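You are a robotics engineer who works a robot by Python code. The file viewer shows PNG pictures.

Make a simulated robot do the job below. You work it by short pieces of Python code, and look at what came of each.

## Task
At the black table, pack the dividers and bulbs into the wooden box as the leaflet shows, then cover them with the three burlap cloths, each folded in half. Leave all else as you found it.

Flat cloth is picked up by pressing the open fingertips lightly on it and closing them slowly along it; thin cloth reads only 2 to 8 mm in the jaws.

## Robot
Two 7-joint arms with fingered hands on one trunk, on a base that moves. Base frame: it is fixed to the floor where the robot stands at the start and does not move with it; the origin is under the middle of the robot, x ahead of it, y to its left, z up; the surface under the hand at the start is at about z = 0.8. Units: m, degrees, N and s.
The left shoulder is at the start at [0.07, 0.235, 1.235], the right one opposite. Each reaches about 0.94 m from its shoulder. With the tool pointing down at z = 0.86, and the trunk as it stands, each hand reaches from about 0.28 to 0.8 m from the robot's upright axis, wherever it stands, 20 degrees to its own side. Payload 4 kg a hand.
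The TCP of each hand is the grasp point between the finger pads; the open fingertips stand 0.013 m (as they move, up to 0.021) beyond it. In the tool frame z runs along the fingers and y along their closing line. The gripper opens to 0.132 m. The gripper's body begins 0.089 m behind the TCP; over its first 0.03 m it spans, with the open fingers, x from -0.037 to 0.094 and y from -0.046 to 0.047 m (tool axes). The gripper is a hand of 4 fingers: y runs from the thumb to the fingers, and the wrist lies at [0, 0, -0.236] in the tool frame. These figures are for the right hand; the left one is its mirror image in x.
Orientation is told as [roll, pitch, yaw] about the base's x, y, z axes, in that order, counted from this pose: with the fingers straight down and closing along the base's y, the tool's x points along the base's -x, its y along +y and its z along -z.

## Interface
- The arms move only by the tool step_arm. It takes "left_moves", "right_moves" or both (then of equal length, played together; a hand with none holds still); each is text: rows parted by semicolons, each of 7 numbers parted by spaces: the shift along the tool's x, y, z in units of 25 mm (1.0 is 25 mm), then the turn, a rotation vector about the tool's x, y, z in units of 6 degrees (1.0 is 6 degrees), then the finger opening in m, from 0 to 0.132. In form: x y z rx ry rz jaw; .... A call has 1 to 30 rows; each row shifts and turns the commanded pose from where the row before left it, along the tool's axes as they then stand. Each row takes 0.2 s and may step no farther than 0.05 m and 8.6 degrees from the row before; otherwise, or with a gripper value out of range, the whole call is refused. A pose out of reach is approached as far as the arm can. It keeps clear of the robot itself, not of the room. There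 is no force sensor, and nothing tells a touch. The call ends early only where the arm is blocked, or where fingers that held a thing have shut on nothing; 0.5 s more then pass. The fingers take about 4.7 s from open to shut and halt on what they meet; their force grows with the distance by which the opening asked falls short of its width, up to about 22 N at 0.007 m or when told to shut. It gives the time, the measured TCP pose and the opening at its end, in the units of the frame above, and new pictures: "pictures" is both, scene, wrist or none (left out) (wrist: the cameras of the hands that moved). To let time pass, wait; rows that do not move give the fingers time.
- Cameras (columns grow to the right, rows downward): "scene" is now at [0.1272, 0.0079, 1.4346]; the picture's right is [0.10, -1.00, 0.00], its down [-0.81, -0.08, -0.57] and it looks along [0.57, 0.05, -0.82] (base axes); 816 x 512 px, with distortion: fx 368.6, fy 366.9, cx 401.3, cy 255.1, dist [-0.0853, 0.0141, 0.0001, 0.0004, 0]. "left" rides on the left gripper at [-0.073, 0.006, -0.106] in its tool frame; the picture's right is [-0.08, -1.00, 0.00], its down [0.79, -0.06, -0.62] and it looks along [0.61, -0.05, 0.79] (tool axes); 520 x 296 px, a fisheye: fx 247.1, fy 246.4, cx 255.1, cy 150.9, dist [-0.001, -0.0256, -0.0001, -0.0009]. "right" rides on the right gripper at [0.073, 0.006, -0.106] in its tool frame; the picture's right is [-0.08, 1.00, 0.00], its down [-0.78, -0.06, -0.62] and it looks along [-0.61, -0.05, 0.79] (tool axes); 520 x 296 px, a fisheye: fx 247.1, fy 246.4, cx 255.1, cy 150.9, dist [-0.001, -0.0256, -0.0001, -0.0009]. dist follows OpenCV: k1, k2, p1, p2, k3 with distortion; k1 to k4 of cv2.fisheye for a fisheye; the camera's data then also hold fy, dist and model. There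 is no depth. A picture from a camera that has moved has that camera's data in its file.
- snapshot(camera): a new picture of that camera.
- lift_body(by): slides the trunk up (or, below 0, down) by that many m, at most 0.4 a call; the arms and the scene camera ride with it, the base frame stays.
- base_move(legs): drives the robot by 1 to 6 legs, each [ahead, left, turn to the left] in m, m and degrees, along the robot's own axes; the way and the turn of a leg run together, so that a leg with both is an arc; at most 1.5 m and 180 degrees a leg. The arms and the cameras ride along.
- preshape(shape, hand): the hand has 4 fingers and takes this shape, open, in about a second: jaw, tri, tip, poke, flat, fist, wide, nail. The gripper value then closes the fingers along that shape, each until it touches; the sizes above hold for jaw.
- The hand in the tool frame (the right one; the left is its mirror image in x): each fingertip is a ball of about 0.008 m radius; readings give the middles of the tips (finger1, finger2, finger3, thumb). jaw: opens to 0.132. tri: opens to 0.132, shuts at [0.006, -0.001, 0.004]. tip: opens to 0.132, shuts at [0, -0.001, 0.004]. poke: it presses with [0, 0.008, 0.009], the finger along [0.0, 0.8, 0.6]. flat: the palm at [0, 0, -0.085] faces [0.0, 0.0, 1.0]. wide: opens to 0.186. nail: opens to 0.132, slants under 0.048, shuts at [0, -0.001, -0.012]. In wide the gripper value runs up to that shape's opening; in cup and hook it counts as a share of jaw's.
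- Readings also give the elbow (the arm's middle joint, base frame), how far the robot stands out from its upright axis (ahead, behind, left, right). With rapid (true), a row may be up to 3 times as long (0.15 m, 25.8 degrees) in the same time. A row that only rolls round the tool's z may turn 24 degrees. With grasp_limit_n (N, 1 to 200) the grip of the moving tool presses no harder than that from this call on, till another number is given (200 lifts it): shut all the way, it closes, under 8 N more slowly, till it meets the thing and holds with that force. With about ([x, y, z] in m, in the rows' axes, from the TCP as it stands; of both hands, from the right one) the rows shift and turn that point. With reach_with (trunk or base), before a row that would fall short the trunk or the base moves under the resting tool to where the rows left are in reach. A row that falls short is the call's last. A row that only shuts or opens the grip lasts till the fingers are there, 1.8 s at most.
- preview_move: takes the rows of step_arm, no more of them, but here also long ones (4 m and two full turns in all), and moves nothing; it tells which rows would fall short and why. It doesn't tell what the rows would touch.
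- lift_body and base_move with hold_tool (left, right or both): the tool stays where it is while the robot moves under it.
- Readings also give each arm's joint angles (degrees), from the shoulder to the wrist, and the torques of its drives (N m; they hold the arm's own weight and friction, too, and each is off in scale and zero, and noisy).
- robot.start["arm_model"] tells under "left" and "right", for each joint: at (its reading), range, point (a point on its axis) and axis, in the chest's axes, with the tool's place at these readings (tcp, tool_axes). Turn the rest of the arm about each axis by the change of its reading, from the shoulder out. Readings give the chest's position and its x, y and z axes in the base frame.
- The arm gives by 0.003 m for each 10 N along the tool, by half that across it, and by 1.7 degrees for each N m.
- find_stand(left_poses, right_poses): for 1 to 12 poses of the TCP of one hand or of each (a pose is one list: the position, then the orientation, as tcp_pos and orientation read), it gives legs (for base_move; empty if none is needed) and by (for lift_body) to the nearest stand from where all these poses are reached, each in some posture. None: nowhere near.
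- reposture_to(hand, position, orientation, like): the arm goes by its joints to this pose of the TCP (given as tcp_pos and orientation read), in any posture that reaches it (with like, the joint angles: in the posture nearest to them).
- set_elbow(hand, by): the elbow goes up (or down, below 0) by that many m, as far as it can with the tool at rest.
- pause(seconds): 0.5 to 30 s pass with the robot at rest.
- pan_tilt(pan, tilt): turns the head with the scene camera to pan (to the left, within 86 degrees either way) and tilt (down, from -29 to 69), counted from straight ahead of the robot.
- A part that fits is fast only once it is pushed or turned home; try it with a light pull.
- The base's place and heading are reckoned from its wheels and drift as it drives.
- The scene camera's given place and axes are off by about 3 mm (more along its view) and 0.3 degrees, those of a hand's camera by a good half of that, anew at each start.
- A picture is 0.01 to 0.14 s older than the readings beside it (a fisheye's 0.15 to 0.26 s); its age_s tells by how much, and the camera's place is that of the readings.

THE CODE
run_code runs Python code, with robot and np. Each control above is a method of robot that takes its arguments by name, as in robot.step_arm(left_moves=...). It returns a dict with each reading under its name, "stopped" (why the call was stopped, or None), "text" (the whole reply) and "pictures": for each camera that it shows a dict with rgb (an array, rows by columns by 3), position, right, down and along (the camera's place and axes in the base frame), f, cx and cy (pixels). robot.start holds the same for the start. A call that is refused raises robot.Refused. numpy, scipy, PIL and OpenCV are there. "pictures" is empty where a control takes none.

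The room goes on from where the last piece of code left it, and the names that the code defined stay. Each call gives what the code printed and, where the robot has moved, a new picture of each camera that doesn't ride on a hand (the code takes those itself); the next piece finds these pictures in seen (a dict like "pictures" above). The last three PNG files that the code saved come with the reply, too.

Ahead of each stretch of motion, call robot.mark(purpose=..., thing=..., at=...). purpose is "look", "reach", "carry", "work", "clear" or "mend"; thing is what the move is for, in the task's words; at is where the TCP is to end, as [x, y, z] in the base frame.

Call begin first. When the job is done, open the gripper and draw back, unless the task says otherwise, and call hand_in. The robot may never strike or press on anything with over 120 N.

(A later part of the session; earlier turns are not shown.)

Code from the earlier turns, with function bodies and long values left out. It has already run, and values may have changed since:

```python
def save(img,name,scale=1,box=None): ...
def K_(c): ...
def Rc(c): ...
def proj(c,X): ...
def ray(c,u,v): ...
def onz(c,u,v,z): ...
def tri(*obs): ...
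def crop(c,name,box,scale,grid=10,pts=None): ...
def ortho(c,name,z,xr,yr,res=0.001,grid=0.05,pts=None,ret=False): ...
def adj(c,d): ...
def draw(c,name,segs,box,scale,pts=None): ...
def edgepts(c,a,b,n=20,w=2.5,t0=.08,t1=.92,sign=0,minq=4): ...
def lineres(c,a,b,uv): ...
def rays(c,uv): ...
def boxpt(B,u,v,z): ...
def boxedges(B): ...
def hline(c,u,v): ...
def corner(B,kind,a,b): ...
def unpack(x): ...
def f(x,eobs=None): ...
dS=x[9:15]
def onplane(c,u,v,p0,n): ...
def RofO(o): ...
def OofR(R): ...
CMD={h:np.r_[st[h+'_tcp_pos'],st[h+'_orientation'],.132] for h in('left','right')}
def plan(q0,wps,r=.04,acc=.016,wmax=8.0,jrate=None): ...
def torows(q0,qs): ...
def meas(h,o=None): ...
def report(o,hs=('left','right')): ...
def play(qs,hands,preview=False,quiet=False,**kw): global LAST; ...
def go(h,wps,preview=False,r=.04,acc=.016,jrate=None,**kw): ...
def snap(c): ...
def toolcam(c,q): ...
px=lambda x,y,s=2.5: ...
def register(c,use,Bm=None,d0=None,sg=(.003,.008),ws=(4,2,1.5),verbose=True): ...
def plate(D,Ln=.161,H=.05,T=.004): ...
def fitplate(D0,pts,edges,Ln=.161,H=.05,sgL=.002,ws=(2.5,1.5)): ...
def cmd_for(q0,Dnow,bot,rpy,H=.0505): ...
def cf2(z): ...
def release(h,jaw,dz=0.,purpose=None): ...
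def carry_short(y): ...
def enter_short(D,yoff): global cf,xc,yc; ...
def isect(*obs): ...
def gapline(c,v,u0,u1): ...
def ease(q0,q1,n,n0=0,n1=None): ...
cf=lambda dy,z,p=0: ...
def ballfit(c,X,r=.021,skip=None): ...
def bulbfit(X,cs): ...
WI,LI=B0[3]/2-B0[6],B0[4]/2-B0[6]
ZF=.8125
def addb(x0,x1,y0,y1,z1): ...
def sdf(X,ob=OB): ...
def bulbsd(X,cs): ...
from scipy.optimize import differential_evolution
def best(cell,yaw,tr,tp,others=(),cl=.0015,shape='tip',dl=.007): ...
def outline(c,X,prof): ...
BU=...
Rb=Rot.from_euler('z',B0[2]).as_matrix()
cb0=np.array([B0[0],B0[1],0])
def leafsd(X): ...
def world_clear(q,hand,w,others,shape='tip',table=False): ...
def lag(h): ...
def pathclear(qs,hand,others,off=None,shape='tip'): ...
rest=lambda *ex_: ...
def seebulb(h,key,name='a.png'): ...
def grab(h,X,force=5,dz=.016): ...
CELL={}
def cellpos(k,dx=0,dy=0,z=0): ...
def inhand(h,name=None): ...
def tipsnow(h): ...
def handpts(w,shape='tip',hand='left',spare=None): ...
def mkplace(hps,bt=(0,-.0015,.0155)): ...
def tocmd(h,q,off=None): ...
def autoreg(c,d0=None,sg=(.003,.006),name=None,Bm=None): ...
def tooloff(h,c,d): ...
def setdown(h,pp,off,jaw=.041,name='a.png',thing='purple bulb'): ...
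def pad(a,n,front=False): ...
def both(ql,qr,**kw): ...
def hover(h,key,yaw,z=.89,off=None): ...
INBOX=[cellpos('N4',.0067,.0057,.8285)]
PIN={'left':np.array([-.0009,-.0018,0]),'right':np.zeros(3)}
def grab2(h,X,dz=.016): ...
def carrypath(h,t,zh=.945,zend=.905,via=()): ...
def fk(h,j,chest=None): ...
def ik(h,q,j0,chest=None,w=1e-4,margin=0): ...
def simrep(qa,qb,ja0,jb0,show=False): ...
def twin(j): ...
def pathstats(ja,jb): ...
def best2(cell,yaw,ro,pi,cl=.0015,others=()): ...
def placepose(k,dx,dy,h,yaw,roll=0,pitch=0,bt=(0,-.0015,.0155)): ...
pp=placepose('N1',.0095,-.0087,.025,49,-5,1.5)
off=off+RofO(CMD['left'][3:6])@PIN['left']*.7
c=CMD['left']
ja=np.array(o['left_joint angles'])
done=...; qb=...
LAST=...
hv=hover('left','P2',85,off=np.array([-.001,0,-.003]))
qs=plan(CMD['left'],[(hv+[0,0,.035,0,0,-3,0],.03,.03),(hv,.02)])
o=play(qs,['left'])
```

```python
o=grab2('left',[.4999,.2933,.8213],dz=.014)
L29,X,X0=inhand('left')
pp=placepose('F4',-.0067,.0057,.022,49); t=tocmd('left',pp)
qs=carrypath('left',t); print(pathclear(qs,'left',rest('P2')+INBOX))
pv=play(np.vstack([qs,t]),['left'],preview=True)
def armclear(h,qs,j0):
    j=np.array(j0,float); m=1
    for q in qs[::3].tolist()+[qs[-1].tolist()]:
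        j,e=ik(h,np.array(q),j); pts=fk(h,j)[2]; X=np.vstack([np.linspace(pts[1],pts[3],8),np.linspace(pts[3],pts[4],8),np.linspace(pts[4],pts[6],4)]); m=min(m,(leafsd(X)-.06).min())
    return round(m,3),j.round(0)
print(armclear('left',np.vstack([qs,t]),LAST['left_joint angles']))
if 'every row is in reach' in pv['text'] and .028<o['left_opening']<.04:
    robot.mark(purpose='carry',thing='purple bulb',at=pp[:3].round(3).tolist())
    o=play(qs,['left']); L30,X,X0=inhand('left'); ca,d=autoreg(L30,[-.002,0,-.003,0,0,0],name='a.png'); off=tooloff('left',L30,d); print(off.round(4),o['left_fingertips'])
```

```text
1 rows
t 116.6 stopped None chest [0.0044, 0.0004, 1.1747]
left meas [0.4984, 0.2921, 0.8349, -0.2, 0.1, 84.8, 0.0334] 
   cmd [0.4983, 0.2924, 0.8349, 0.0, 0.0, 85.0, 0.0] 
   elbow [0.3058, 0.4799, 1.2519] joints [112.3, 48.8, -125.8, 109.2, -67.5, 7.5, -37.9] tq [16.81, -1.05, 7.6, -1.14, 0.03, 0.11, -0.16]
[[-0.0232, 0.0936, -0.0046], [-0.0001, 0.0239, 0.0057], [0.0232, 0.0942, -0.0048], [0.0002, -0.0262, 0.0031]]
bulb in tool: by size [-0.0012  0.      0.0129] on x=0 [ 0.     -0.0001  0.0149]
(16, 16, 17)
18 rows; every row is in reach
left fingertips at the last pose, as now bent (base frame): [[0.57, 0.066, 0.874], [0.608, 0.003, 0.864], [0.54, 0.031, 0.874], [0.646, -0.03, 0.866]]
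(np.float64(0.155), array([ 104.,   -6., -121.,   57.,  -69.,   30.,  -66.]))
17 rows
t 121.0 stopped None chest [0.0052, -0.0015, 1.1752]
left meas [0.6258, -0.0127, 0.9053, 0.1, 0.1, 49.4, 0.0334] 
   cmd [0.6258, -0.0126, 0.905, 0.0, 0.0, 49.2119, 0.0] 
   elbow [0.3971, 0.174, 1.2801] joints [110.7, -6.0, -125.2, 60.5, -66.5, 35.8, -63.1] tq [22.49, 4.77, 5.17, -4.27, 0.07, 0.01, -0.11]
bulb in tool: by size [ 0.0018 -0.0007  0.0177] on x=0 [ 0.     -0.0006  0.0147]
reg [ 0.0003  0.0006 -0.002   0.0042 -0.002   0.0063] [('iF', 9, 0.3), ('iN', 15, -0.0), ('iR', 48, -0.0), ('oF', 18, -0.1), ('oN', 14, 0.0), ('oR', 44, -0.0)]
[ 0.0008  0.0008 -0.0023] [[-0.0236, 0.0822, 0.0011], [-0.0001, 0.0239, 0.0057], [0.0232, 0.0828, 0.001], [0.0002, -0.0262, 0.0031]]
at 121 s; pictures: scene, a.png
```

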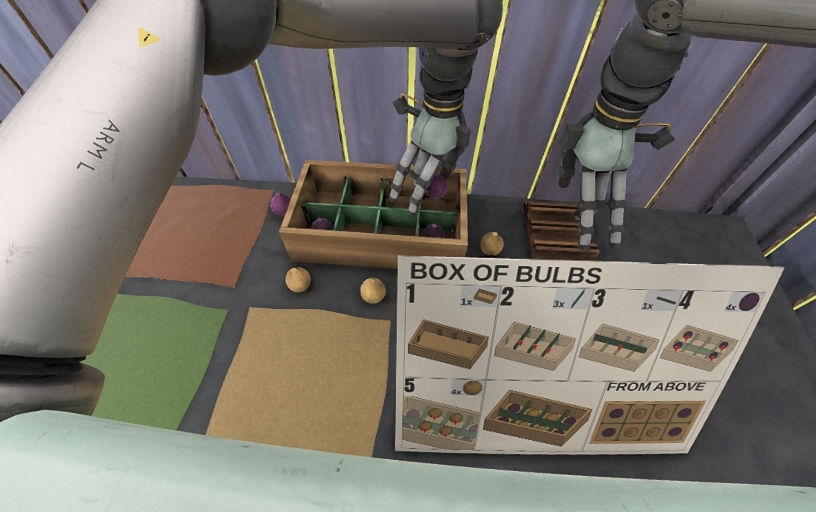

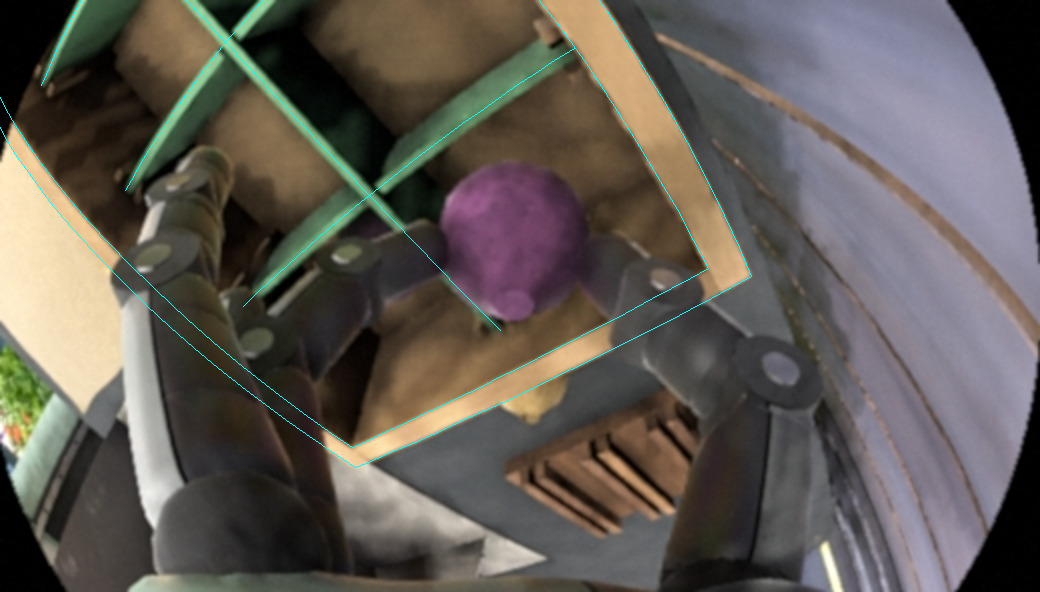

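```python
for ro in(0,3,5): print(ro,best2(CELL['F4'],(40,58),ro,0,others=[(b-cb0)@Rb for b in INBOX]))
b=best2(CELL['F4'],(44,54),3,0,others=[(b-cb0)@Rb for b in INBOX]); print(b)
pp=placepose('F4',*b,3,0); off=off+RofO(CMD['left'][3:6])@PIN['left']*.7
t=tocmd('left',pp,off); print(pathclear(np.linspace(np.r_[t[:2],t[2]+.025,t[3:]],t,10),'left',INBOX,off=off+lag('left')))
o=setdown('left',pp,off,jaw=.042)
```

```text
0 [-0.0052, -0.0013, 0.0267, 55.0]
3 [-0.0082, 0.0062, 0.0249, 47.0]
5 [-0.0085, 0.0074, 0.0243, 49.0]
[-0.0064, 0.0062, 0.0249, 47.0]
(1, 9, 10)
6 rows
t 122.5 stopped None chest [0.0054, -0.0017, 1.1752]
left meas [0.6231, -0.0135, 0.8714, 3.1, 0.1, 47.1, 0.0334] 
   cmd [0.6226, -0.0133, 0.8709, 3.0, 0.0, 47.2119, 0.0] 
   elbow [0.3989, 0.152, 1.2559] joints [107.2, -9.8, -129.2, 55.5, -66.0, 38.3, -66.3] tq [22.56, 4.49, 4.1, -4.56, -0.02, 0.0, -0.07]
1 rows
t 123.8 stopped None chest [0.0052, -0.0016, 1.1752]
left meas [0.623, -0.0132, 0.8719, 3.1, 0.1, 47.1, 0.0418] 
   cmd [0.6226, -0.0133, 0.8709, 3.0, 0.0, 47.2119, 0.042] 
   elbow [0.399, 0.1519, 1.2571] joints [107.2, -9.8, -129.2, 55.6, -66.0, 38.3, -66.3] tq [22.01, 4.43, 4.3, -5.12, -0.07, 0.12, -0.2]
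[[-0.0233, 0.1015, -0.0102], [0.0006, 0.0294, 0.005], [0.0232, 0.1009, -0.0117], [-0.0007, -0.0296, 0.0031]]
at 124 s; pictures: scene, a.png
```

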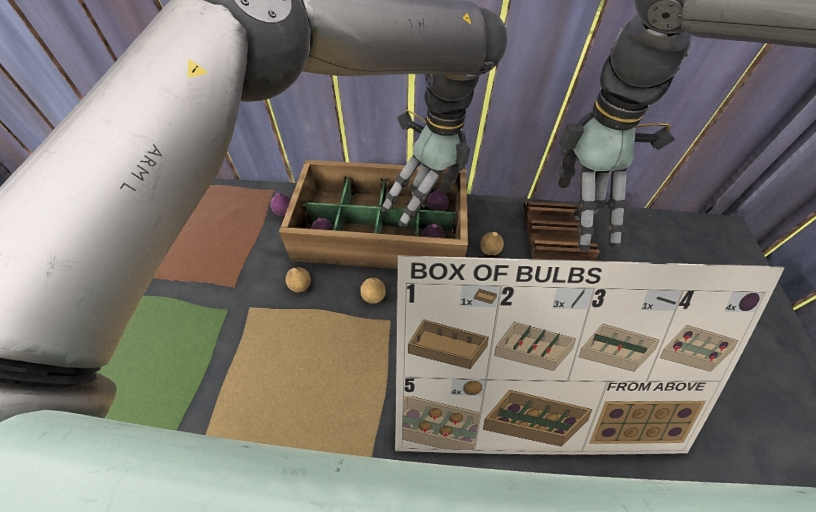

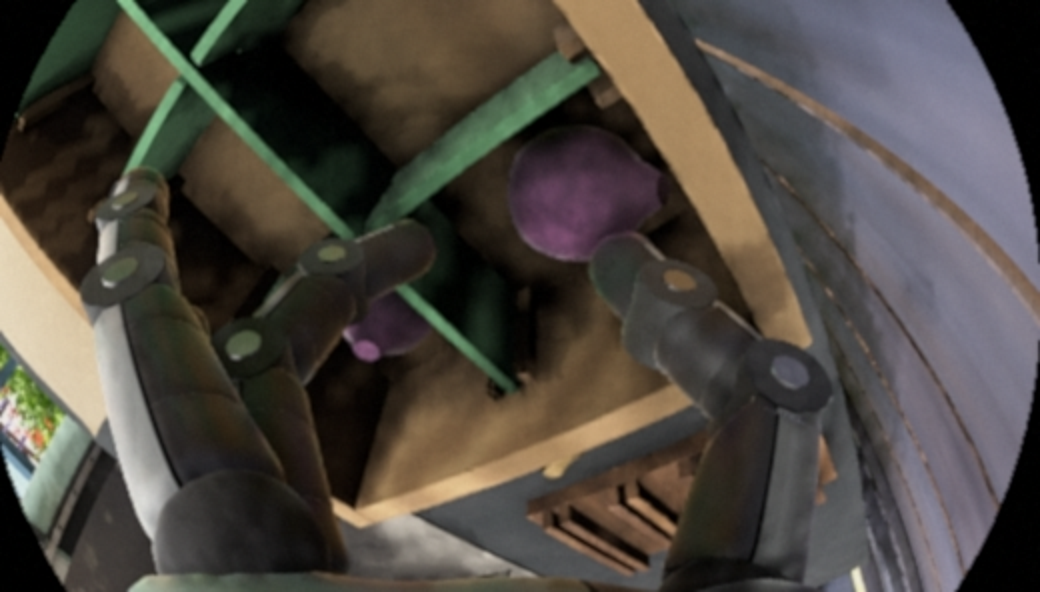

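```python
L31=snap('left'); S31=snap('scene')
ca,d=autoreg(L31,d,sg=(.002,.004))
crop(L31,'a.png',(200,20,380,170),7); crop(S31,'b.png',(405,170,480,250),12)
L31a=ca; S31a=adj(S31,dS)
```

```text
reg [-0.0007  0.0032 -0.0017  0.0033 -0.0031  0.0067] [('iF', 18, 0.1), ('iN', 9, -0.2), ('iR', 54, 0.0), ('oF', 18, -0.1), ('oN', 9, 0.1), ('oR', 50, -0.1)]
at 124 s; pictures: a.png, b.png
```

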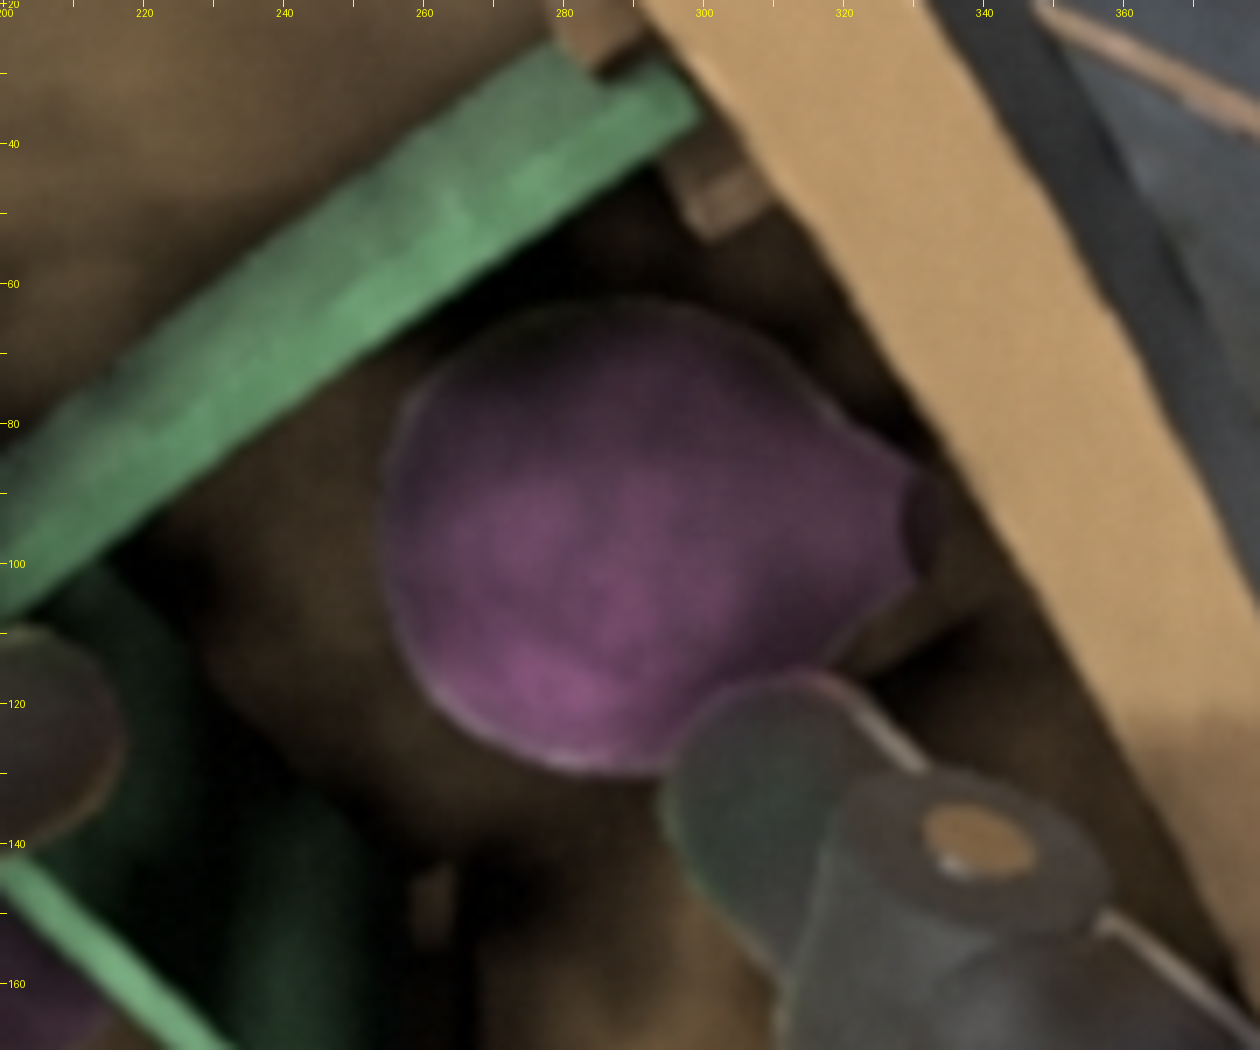

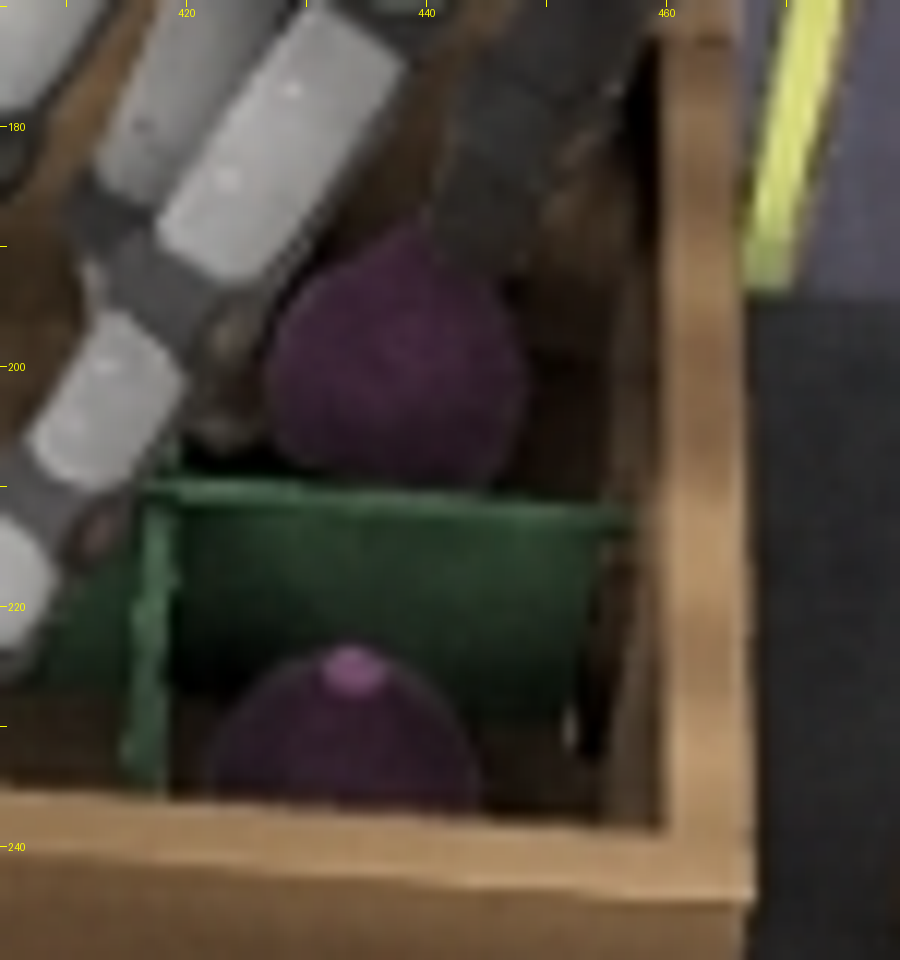

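```python
cb_,e1=tri((L31a,287.5,96),(S31a,437.5,201)); nk,e2=tri((L31a,331,94),(S31a,440,188.3))
print(cb_,e1,nk,e2,(nk-cb_),np.linalg.norm(nk-cb_)); 
print('box frame',((cb_-cb0)@Rb).round(4),((nk-cb0)@Rb).round(4),WI,LI)
p=np.array(L31a['position']); dv=ray(L31a,287.5,96); print(p+dv*.0218/np.sin(33.5/247.1))
dn=ray(L31a,331,94)
for s in np.arange(.13,.19,.01):
    X=p+dn*s; print(X.round(4),np.linalg.norm(X-cb_).round(4))
print(tipsnow('left'),meas('left'))
```

```text
[ 0.6416 -0.0171  0.8357] [0.8, 0.3] [ 0.6653 -0.0221  0.8498] [2.9, 0.8] [ 0.0237 -0.005   0.0141] 0.02802677291448308
box frame [ 0.0519 -0.1096  0.8357] [ 0.0756 -0.1147  0.8498] 0.08162027575081635 0.14801357843049517
[ 0.64054623 -0.01842073  0.83124125]
[ 0.6664 -0.0174  0.8621] 0.0362
[ 0.666  -0.022   0.8532] 0.0304
[ 0.6656 -0.0266  0.8443] 0.0272
[ 0.6652 -0.0312  0.8355] 0.0275
[ 0.6648 -0.0359  0.8266] 0.0312
[ 0.6644 -0.0405  0.8178] 0.0373
[[-0.023  0.101 -0.01 ]
 [ 0.     0.03   0.006]
 [ 0.024  0.101 -0.01 ]
 [ 0.    -0.03   0.003]] [ 6.230e-01 -1.320e-02  8.719e-01  3.100e+00  1.000e-01  4.710e+01
  4.180e-02]
at 124 s; pictures: scene
```

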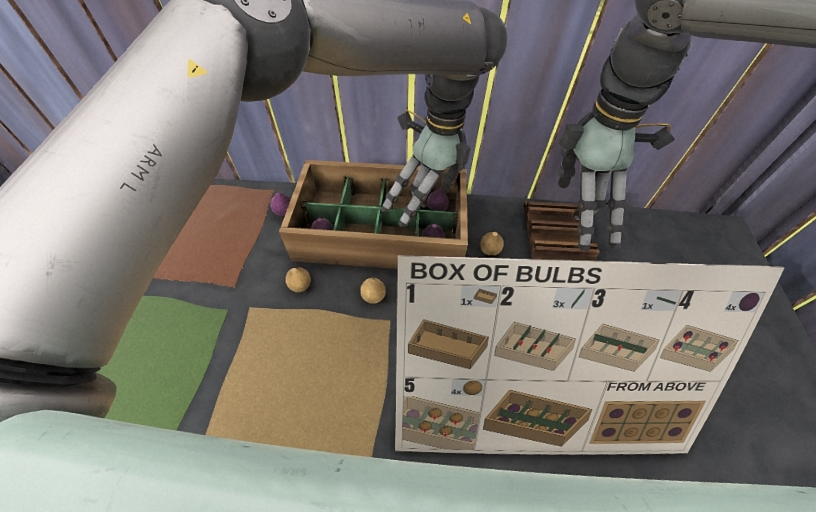

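```python
# 2D rolling kinematics: hull profile (s along the axis from the waist, r across)
from scipy.spatial import ConvexHull
a_=np.radians(np.linspace(-47,36,30)); pr=np.c_[.0218*np.sin(a_),.0218*np.cos(a_)]; pr=np.vstack([pr,[.029,.005]]); poly=np.vstack([pr,(pr*[1,-1])[::-1]])
dens=np.vstack([np.linspace(poly[i],poly[(i+1)%len(poly)],40,endpoint=False) for i in range(len(poly))])
def body(tl,cx): # tilt toward +x
    ax=np.array([np.sin(tl),np.cos(tl)]); pe=np.array([-np.cos(tl),np.sin(tl)]); Q=dens[:,:1]*ax+dens[:,1:]*pe; cz=-Q[:,1].min(); return Q+[cx,cz],np.array([cx,cz])
def rollpath(x0,tl0=55):
    cx=0; tl=np.radians(tl0); Q,c=body(tl,cx); z=.06
    while np.linalg.norm(Q-[x0,z],axis=1).min()>.007: z-=.0001
    f=np.array([x0,z]); out=[(tl0,0,*f,0)]
    for k in range(tl0):
        i=np.argmin(np.linalg.norm(Q-f,axis=1)); n=(f-Q[i]); n/=np.linalg.norm(n); piv=Q[np.argmin(Q[:,1])]; dth=np.radians(1); rp=Q[i]-piv
        f=f+dth*np.array([-rp[1],rp[0]]); cx-=dth*c[1]; tl-=dth; Q,c=body(tl,cx)
        i=np.argmin(np.linalg.norm(Q-f,axis=1)); n=(f-Q[i]); dd=np.linalg.norm(n); f=Q[i]+n/dd*.007
        ch=Q[i]-piv; out.append((tl0-k-1,cx,*f,np.degrees(np.arccos(ch@n/dd/np.linalg.norm(ch)))))
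    return np.array(out)
for x0 in(.002,.008): print(rollpath(x0)[::7].round(4))
e_=np.array([.98,-.2,0]); c0=np.array([.641,-.018,ZF])
rp=rollpath(.005); path=np.array([c0+e_*r_[2]+[0,0,r_[3]] for r_ in rp[[0,12,24,36,44]]]); print(path.round(4))
def probe_clear(v,probe):
    ro,pi,ya,w=v; R=RofO([ro,pi,ya]); P,Rr,I=handpts(w,spare=0); i0=np.where(I==probe)[0][0]; m=1
    for p in path:
        X=p+(P-P[i0])@R.T; d=np.minimum(np.minimum(sdf((X-cb0)@Rb),bulbsd(X,INBOX+[BU['Y4']])),.77-X[:,0])-Rr
        d2=(np.linalg.norm(X-(p*[1,1,0]+[0,0,.834]),axis=1)-.024-Rr)[I!=probe]; m=min(m,d.min(),d2.min())
    return m
for probe in(0,1):
    for yw in((-45,20),(20,75),(75,140),(140,220)):
        r_=differential_evolution(lambda v:-probe_clear(v,probe),[(-25,25),(-25,25),yw,(.02,.07)],popsize=8,maxiter=25,seed=0,polish=False); print(probe,r_.x.round(3),round(-r_.fun,4))
```

```text
[[ 5.50000e+01  0.00000e+00  2.00000e-03  5.05000e-02  0.00000e+00]
 [ 4.80000e+01 -2.70000e-03 -3.30000e-03  5.06000e-02  2.86130e+00]
 [ 4.10000e+01 -5.30000e-03 -8.70000e-03  5.05000e-02  8.43340e+00]
 [ 3.40000e+01 -8.00000e-03 -1.39000e-02  4.99000e-02  6.22910e+00]
 [ 2.70000e+01 -1.06000e-02 -1.92000e-02  4.87000e-02  8.86220e+00]
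 [ 2.00000e+01 -1.31000e-02 -2.43000e-02  4.70000e-02  1.14585e+01]
 [ 1.30000e+01 -1.55000e-02 -2.92000e-02  4.48000e-02  1.40212e+01]
 [ 6.00000e+00 -1.77000e-02 -3.39000e-02  4.21000e-02  1.17065e+01]]
[[ 5.50000e+01  0.00000e+00  8.00000e-03  5.02000e-02  0.00000e+00]
 [ 4.80000e+01 -2.70000e-03  2.70000e-03  5.10000e-02  1.20117e+01]
 [ 4.10000e+01 -5.30000e-03 -2.70000e-03  5.16000e-02  1.73870e+01]
 [ 3.40000e+01 -8.00000e-03 -8.20000e-03  5.17000e-02  1.50959e+01]
 [ 2.70000e+01 -1.06000e-02 -1.37000e-02  5.13000e-02  1.75985e+01]
 [ 2.00000e+01 -1.31000e-02 -1.92000e-02  5.02000e-02  2.00584e+01]
 [ 1.30000e+01 -1.55000e-02 -2.45000e-02  4.86000e-02  1.76707e+01]
 [ 6.00000e+00 -1.77000e-02 -2.97000e-02  4.65000e-02  2.00625e+01]]
[[ 0.6459 -0.019   0.8628]
 [ 0.6369 -0.0172  0.8635]
 [ 0.6279 -0.0153  0.863 ]
 [ 0.619  -0.0135  0.8609]
 [ 0.6133 -0.0123  0.8586]]
0 [22.702 -0.946 14.423  0.069] 0.0125
0 [16.363 -1.666 20.055  0.069] 0.0121
0 [ 4.3700e-01 -5.9330e+00  8.1192e+01  7.0000e-02] 0.0067
0 [1.89410e+01 1.76300e+00 1.83015e+02 4.00000e-02] 0.0059
1 [  5.721 -16.553   1.197   0.068] 0.0092
1 [11.064 -2.627 27.716  0.07 ] 0.008
1 [9.66600e+00 1.10440e+01 1.10791e+02 6.90000e-02] 0.0009
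1 [-9.93600e+00 -5.35800e+00  1.84905e+02  6.60000e-02] 0.0123
at 124 s; pictures: none, as the robot has not moved
```

```python
r_=differential_evolution(lambda v:-probe_clear(v,1)+2e-5*abs(v[2]-47)+1e-4*abs(v[1]+8)+5e-5*abs(v[0]),[(-5,15),(-18,5),(10,47),(.055,.072)],popsize=10,maxiter=30,seed=0,polish=False); v=r_.x.round(3); print(v,probe_clear(v,1))
oM=[v[0],v[1],v[2]]; wM=float(v[3]); th=np.array([0,-(wM/2+.0095),.004])
def thumbpose(p,offv): return np.r_[np.array(p)-RofO(oM)@th-offv-lag('left'),oM,wM]
offv=np.array([.001,.001,-.002])
hv=thumbpose(path[0]+[0,0,.014],offv); c=CMD['left']
qs=plan(c,[(np.r_[c[:2],.895,c[3:6],.046],.012,.015),(hv+[0,0,.012,0,0,0,0],.015,.01),(hv,.008)],jrate=.0056)
print([int(1000*world_clear(np.r_[q[:3]+offv,q[3:6]],'left',q[6],INBOX+[BU['Y4']])) for q in qs])
pv=play(np.vstack([qs,thumbpose(path[-1],offv)]),['left'],preview=True)
if 'every row is in reach' in pv['text']:
    robot.mark(purpose='mend',thing='purple bulb',at=hv[:3].round(3).tolist())
    o=play(qs,['left']); L32=snap('left'); L32a,d=autoreg(L32,d,sg=(.002,.004)); offv=tooloff('left',L32,d); print(offv.round(4),o['left_fingertips'])
    m=meas('left'); tt=m[:3]+RofO(m[3:6])@np.array(o['left_fingertips'][3])
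    crop(L32,'a.png',(230,20,430,200),6,pts=np.vstack([proj(L32,tt),proj(L32a,[cb_,nk])]))
```

```text
[10.785 -4.167 29.7    0.072] 0.008272481452078793
[3, 7, 12, 13, 13, 14, 15, 14, 12]
10 rows; every row is in reach
left fingertips at the last pose, as now bent (base frame): [[0.559, 0.119, 0.904], [0.575, 0.05, 0.873], [0.519, 0.096, 0.9], [0.604, 0.0, 0.864]]
9 rows
t 126.2 stopped None chest [0.0052, -0.0017, 1.1752]
left meas [0.6218, 0.0181, 0.8904, 11.1, -4.0, 29.6, 0.0703] 
   cmd [0.6219, 0.0177, 0.8903, 10.785, -4.167, 29.7, 0.072] 
   elbow [0.3841, 0.1219, 1.275] joints [111.7, -15.8, -139.9, 55.4, -66.9, 45.5, -83.0] tq [22.17, 5.48, 3.04, -5.34, -0.35, -0.05, -0.1]
reg [-0.0014  0.0021 -0.0005  0.0058 -0.0081  0.0054] [('iF', 21, 0.0), ('iL', 27, 0.4), ('iN', 36, 0.0), ('iR', 51, -0.0), ('oF', 21, -0.1), ('oL', 21, -0.2), ('oN', 34, 0.3), ('oR', 47, -0.1)]
[-0.0004  0.0024 -0.0011] [[-0.0235, 0.1018, -0.012], [-0.0001, 0.0423, 0.0042], [0.023, 0.103, -0.012], [0.0002, -0.0451, 0.0029]]
at 126 s; pictures: scene, a.png
```

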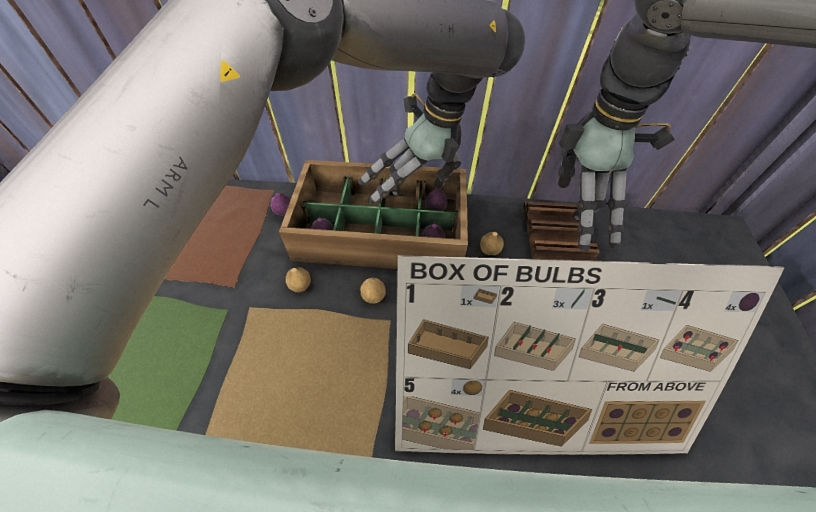

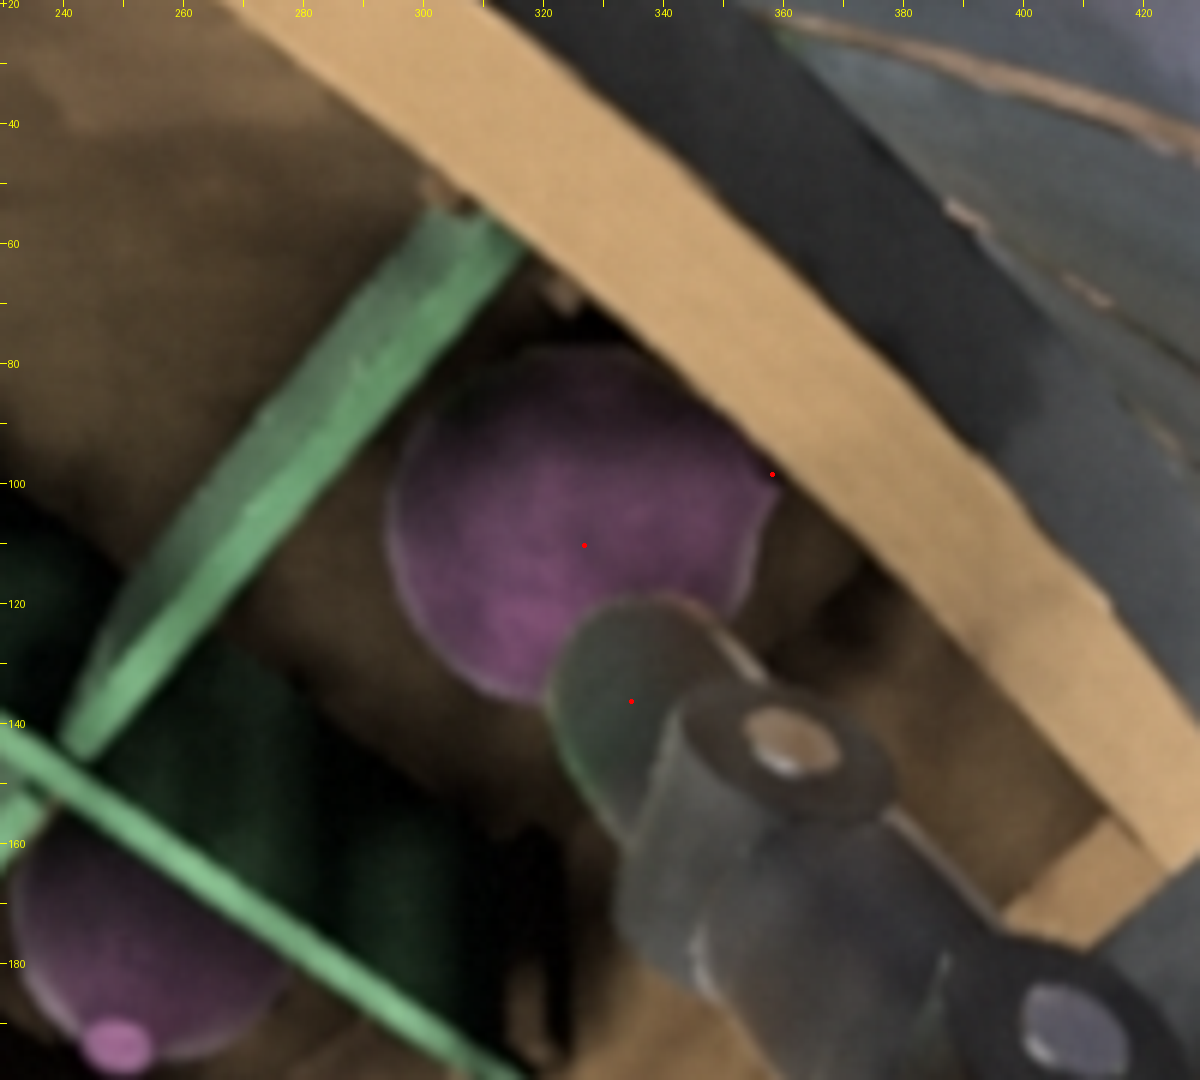

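```python
cb2,e=tri((L31a,287.5,96),(L32a,325,106.7),(S31a,437.5,201)); print(cb2,e)
p=np.array(L32a['position']); dv=ray(L32a,325,106.7); cb3=p+dv*(.8343-p[2])/dv[2]; print(cb3.round(4))
th=np.array(o['left_fingertips'][3])*[0,1,1]+PIN['left']*.8
c0=np.array([(cb2[0]+cb3[0])/2,(cb2[1]+cb3[1])/2,ZF]); path=np.array([c0+e_*r_[2]+[0,0,r_[3]] for r_ in rp[[0,12,24,36,42]]])
def thumbpose(p,offv): return np.r_[np.array(p)-RofO(oM)@th-offv-lag('left'),oM,wM]
P0=[thumbpose(p-[0,0,.0013],offv) for p in path]; print(path.round(4))
o=go('left',[(P0[0],.005)],acc=.005); print(o['left_fingertips'])
L33=snap('left'); crop(L33,'a.png',(230,20,430,200),5)
```

```text
[ 0.6421 -0.0163  0.835 ] [1.3, 2.6, 0.7]
[ 0.6424 -0.0146  0.8343]
[[ 0.6471 -0.0164  0.8628]
 [ 0.6382 -0.0146  0.8635]
 [ 0.6291 -0.0128  0.863 ]
 [ 0.6202 -0.0109  0.8609]
 [ 0.6159 -0.0101  0.8592]]
5 rows
t 127.5 stopped None chest [0.0044, -0.0017, 1.1744]
left meas [0.6241, 0.0188, 0.8763, 10.7, -4.1, 29.7, 0.0705] 
   cmd [0.6239, 0.0193, 0.8739, 10.785, -4.167, 29.7, 0.072] 
   elbow [0.39, 0.124, 1.2589] joints [108.8, -15.2, -137.6, 52.9, -69.5, 42.4, -85.5] tq [20.13, 5.3, 2.13, -5.04, -0.41, -0.11, -0.07]
[[-0.0235, 0.1018, -0.012], [-0.0001, 0.0423, 0.0042], [0.023, 0.103, -0.012], [0.0002, -0.0451, 0.0029]]
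at 127 s; pictures: scene, a.png
```

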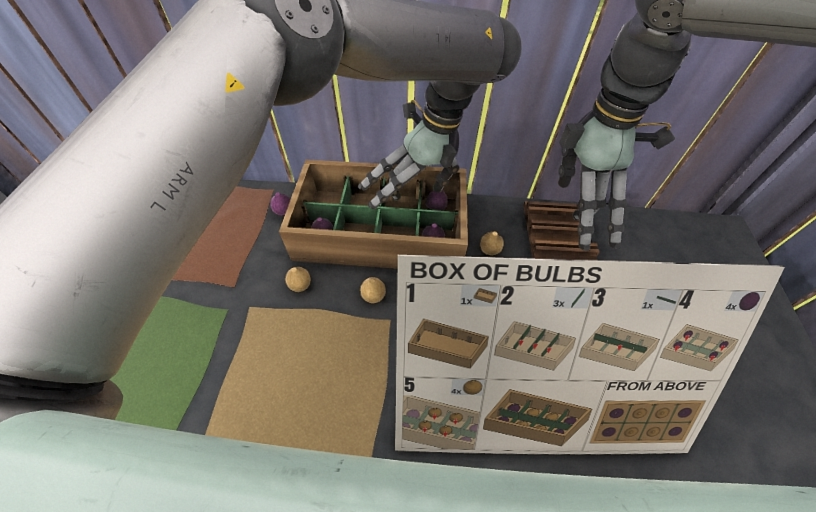

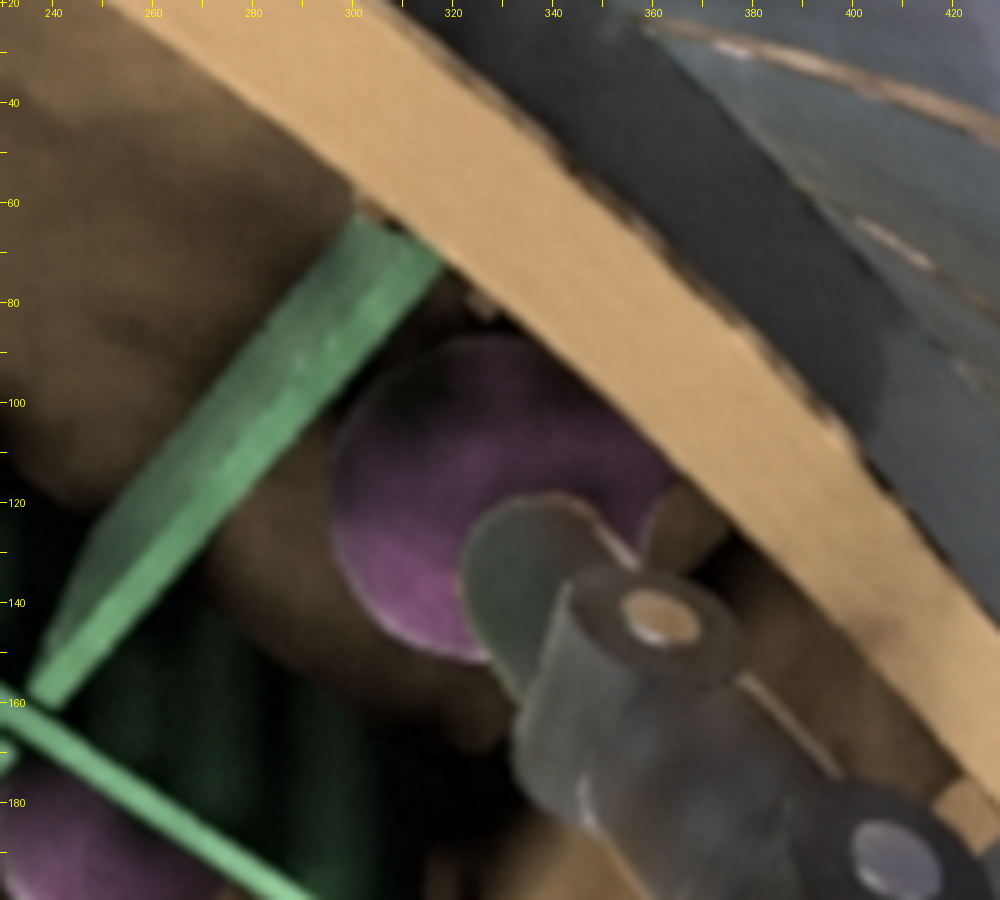

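```python
o=go('left',[(q+[0,0,.0006,0,0,0,0],.004,.003) for q in P0[1:]],acc=.003); print(o['left_fingertips'])
L34=snap('left'); crop(L34,'a.png',(230,20,430,200),5); crop(snap('scene'),'b.png',(405,170,480,250),10)
```

```text
10 rows
t 129.9 stopped None chest [0.0052, -0.0017, 1.174]
left meas [0.5932, 0.0254, 0.871, 10.9, -4.1, 29.6, 0.0736] 
   cmd [0.5927, 0.0256, 0.871, 10.785, -4.167, 29.7, 0.072] 
   elbow [0.3941, 0.1559, 1.2761] joints [110.9, -9.2, -131.1, 65.9, -69.6, 34.8, -79.3] tq [22.08, 4.31, 3.77, -5.0, -0.43, 0.2, -0.11]
[[-0.0235, 0.1018, -0.012], [-0.0001, 0.0423, 0.0042], [0.023, 0.103, -0.012], [-0.0001, -0.0473, 0.0043]]
at 130 s; pictures: scene, a.png, b.png
```

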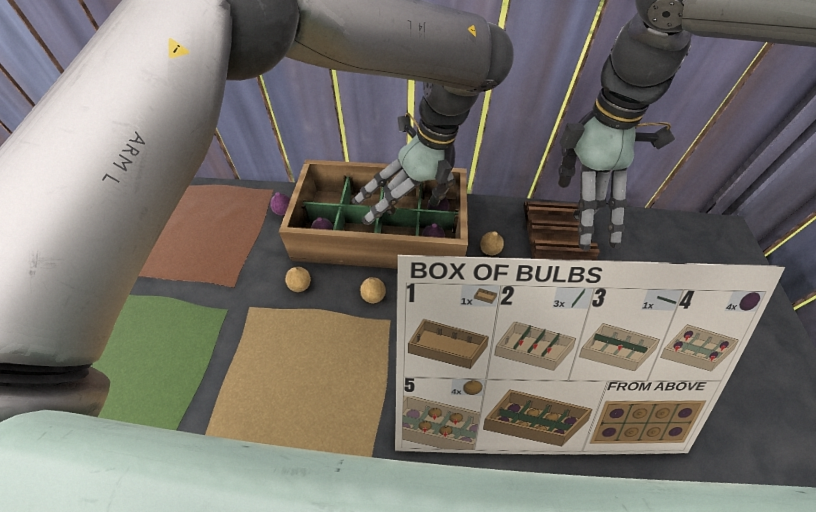

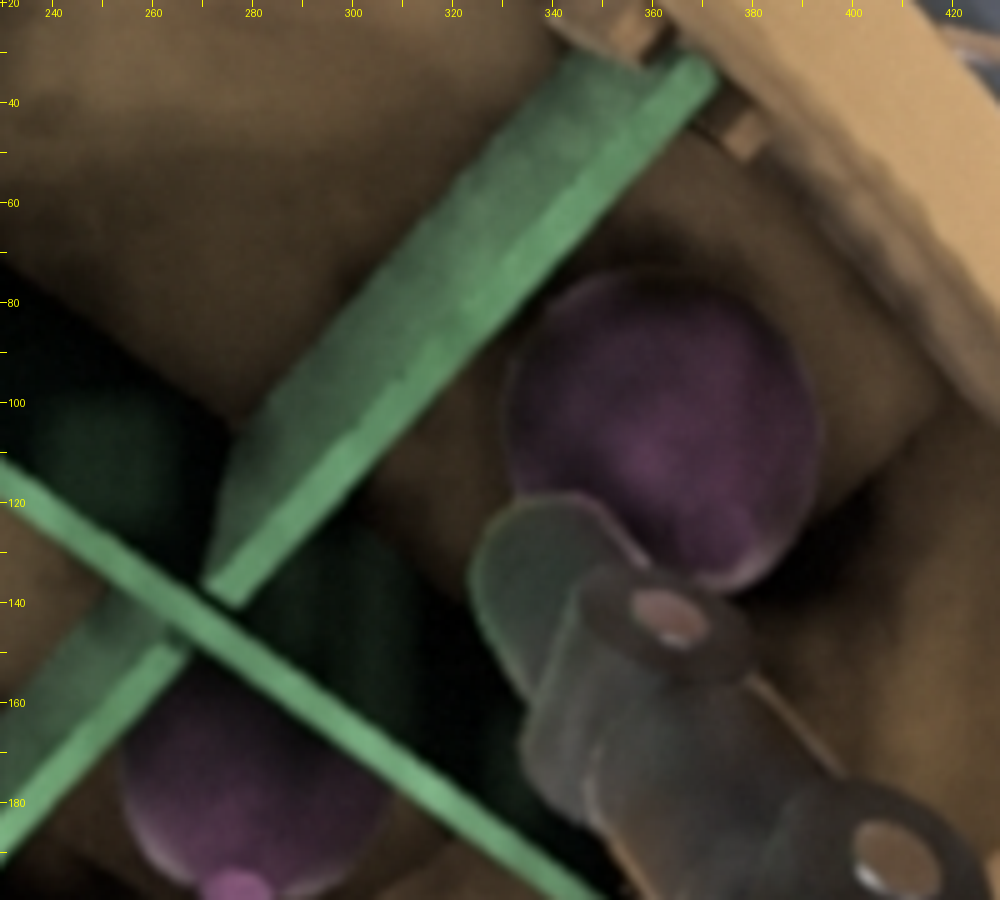

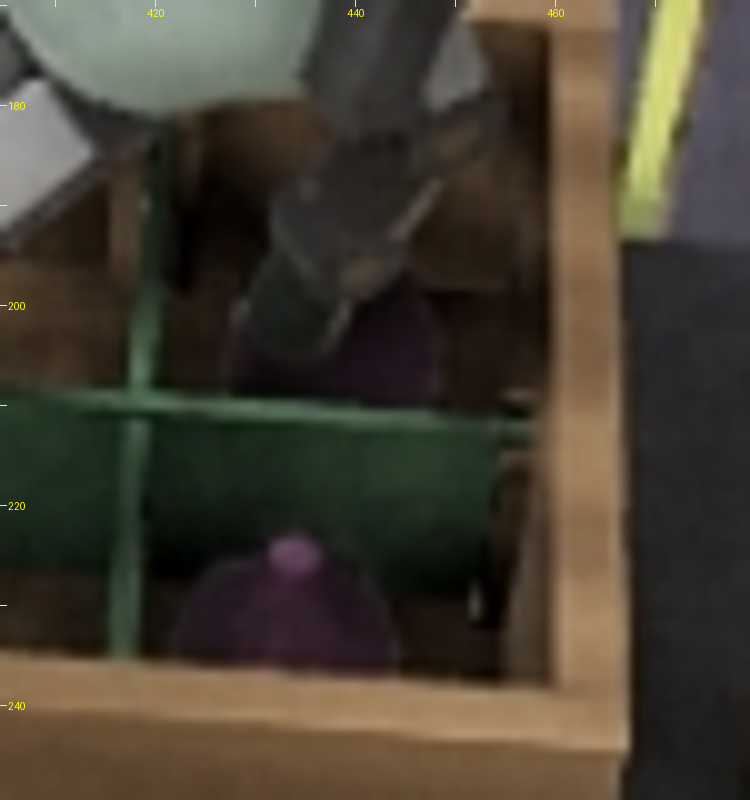

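```python
INBOX.append(np.array([.625,-.013,.8285])); del BU['P2']
BT=(0,-.001,.030)
hpsN=[handpts(.012,spare=1),handpts(.024,spare=1),handpts(.024,spare=0)]
place_clear=mkplace(hpsN,BT)
def best3(k,yaw,ro=0,pi=0,h=-.001,extra=()):
    cx_,cy_=CELL[k]; oth=[(b-cb0)@Rb for b in list(INBOX)+list(extra)]
    f=lambda v:-place_clear([v[0],v[1],h,ro,pi,v[2]],oth)+.1*np.hypot(v[0]-cx_,v[1]-cy_)
    v=differential_evolution(f,[(cx_-.013,cx_+.013),(cy_-.009,cy_+.009),yaw],popsize=12,maxiter=35,tol=1e-3,seed=1,polish=False).x
    return np.r_[(v[:2]-CELL[k]).round(4),v[2].round(0)].tolist(),round(place_clear([v[0],v[1],h,ro,pi,v[2]],oth),4)
for k,yws in(('F1',((-70,-20),(110,160),(60,110))),('F2',((20,70),(110,160),(-70,-20),(70,110))),('N2',((20,70),(-70,-20),(110,160),(70,110)))):
    for yw in yws: print(k,[best3(k,yw,ro) for ro in(0,8,14)])
```

```text
F1 [([-0.0054, -0.0056, -48.0], np.float64(0.0019)), ([0.0011, 0.001, -49.0], np.float64(0.0028)), ([0.0074, 0.0065, -49.0], np.float64(0.0021))]
F1 [([-0.0043, 0.0015, 126.0], np.float64(-0.0019)), ([-0.0117, -0.009, 131.0], np.float64(-0.0037)), ([-0.013, -0.009, 130.0], np.float64(-0.0094))]
F1 [([-0.0049, -0.0007, 60.0], np.float64(-0.0037)), ([-0.013, -0.0001, 60.0], np.float64(-0.007)), ([-0.0012, -0.0001, 95.0], np.float64(-0.0145))]
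F2 [([0.0047, -0.0031, 35.0], np.float64(-0.0005)), ([-0.0055, 0.0049, 35.0], np.float64(0.0001)), ([-0.013, 0.009, 39.0], np.float64(-0.0008))]
F2 [([0.0047, 0.0031, 145.0], np.float64(-0.0005)), ([-0.0055, -0.0049, 145.0], np.float64(0.0001)), ([-0.013, -0.009, 141.0], np.float64(-0.0008))]
F2 [([0.0041, -0.0032, -28.0], np.float64(-0.0021)), ([0.0048, 0.0052, -30.0], np.float64(-0.0015)), ([0.0007, 0.009, -36.0], np.float64(-0.0022))]
F2 [([-0.0055, -0.0002, 110.0], np.float64(-0.0061)), ([-0.0098, 0.0002, 110.0], np.float64(-0.0108)), ([-0.0001, 0.0001, 104.0], np.float64(-0.0145))]
N2 [([-0.0041, -0.0032, 28.0], np.float64(-0.0021)), ([-0.0008, 0.0, 70.0], np.float64(-0.0031)), ([-0.0006, 0.009, 36.0], np.float64(-0.0022))]
N2 [([-0.0046, -0.0031, -35.0], np.float64(-0.0006)), ([0.0055, 0.0049, -35.0], np.float64(0.0001)), ([0.013, 0.009, -39.0], np.float64(-0.0008))]
N2 [([-0.0023, 0.0042, 150.0], np.float64(-0.0027)), ([-0.0048, -0.0052, 150.0], np.float64(-0.0015)), ([-0.0007, -0.009, 144.0], np.float64(-0.0022))]
N2 [([0.0087, -0.0004, 76.0], np.float64(-0.0048)), ([-0.0008, -0.0001, 70.0], np.float64(-0.0031)), ([-0.0081, -0.0002, 70.0], np.float64(-0.0036))]
at 130 s; pictures: none, as the robot has not moved
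```

```python
robot.mark(purpose='reach',thing='purple bulb',at=[.621,.304,.848])
c=CMD['left']; hv=hover('left','P1',85,z=.895,off=np.array([-.001,.001,-.003])); hv[6]=.032
qs=plan(c,[(c+[-.004,.001,.014,0,0,0,0],.008,.005),([c[0]-.004,c[1]+.01,.945,5,-2,36,.062],.025,.03),([hv[0],hv[1],.945,0,0,85,.035],.04,.03),(hv,.02)])
print(pathclear(qs,'left',rest('P1')+INBOX[:2],off=offv+lag('left')))
o=play(qs,['left']); Xz,Xr,L35=seebulb('left','P1'); crop(snap('scene'),'b.png',(270,150,490,270),6)
L35a,d=autoreg(L35,[-.001,0,-.003,0,0,0]); print(tooloff('left',L35,d).round(4))
```

```text
(6, 0, 14)
14 rows
t 134.0 stopped None chest [0.0049, 0.0002, 1.1742]
left meas [0.6222, 0.3036, 0.8951, 0.1, -0.1, 84.7, 0.0319] 
   cmd [0.6219, 0.3035, 0.895, 0.0, 0.0, 85.0, 0.032] 
   elbow [0.3549, 0.406, 1.28] joints [113.9, 33.4, -128.0, 78.1, -70.1, 24.0, -53.0] tq [20.05, -0.83, 6.67, -3.37, -0.05, 0.21, -0.21]
P1 told frame: on plane [0.6225 0.3003 0.8205] by size [0.6225 0.3003 0.8207] prior [0.6234 0.3043 0.8205]
reg [-0.001  -0.0006 -0.0063  0.0018  0.0004  0.0101] [('iF', 39, 0.0), ('iL', 46, 0.1), ('oF', 37, -0.0), ('oL', 48, -0.0)]
[-0.0004 -0.0004 -0.0064]
at 134 s; pictures: scene, a.png, b.png
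```

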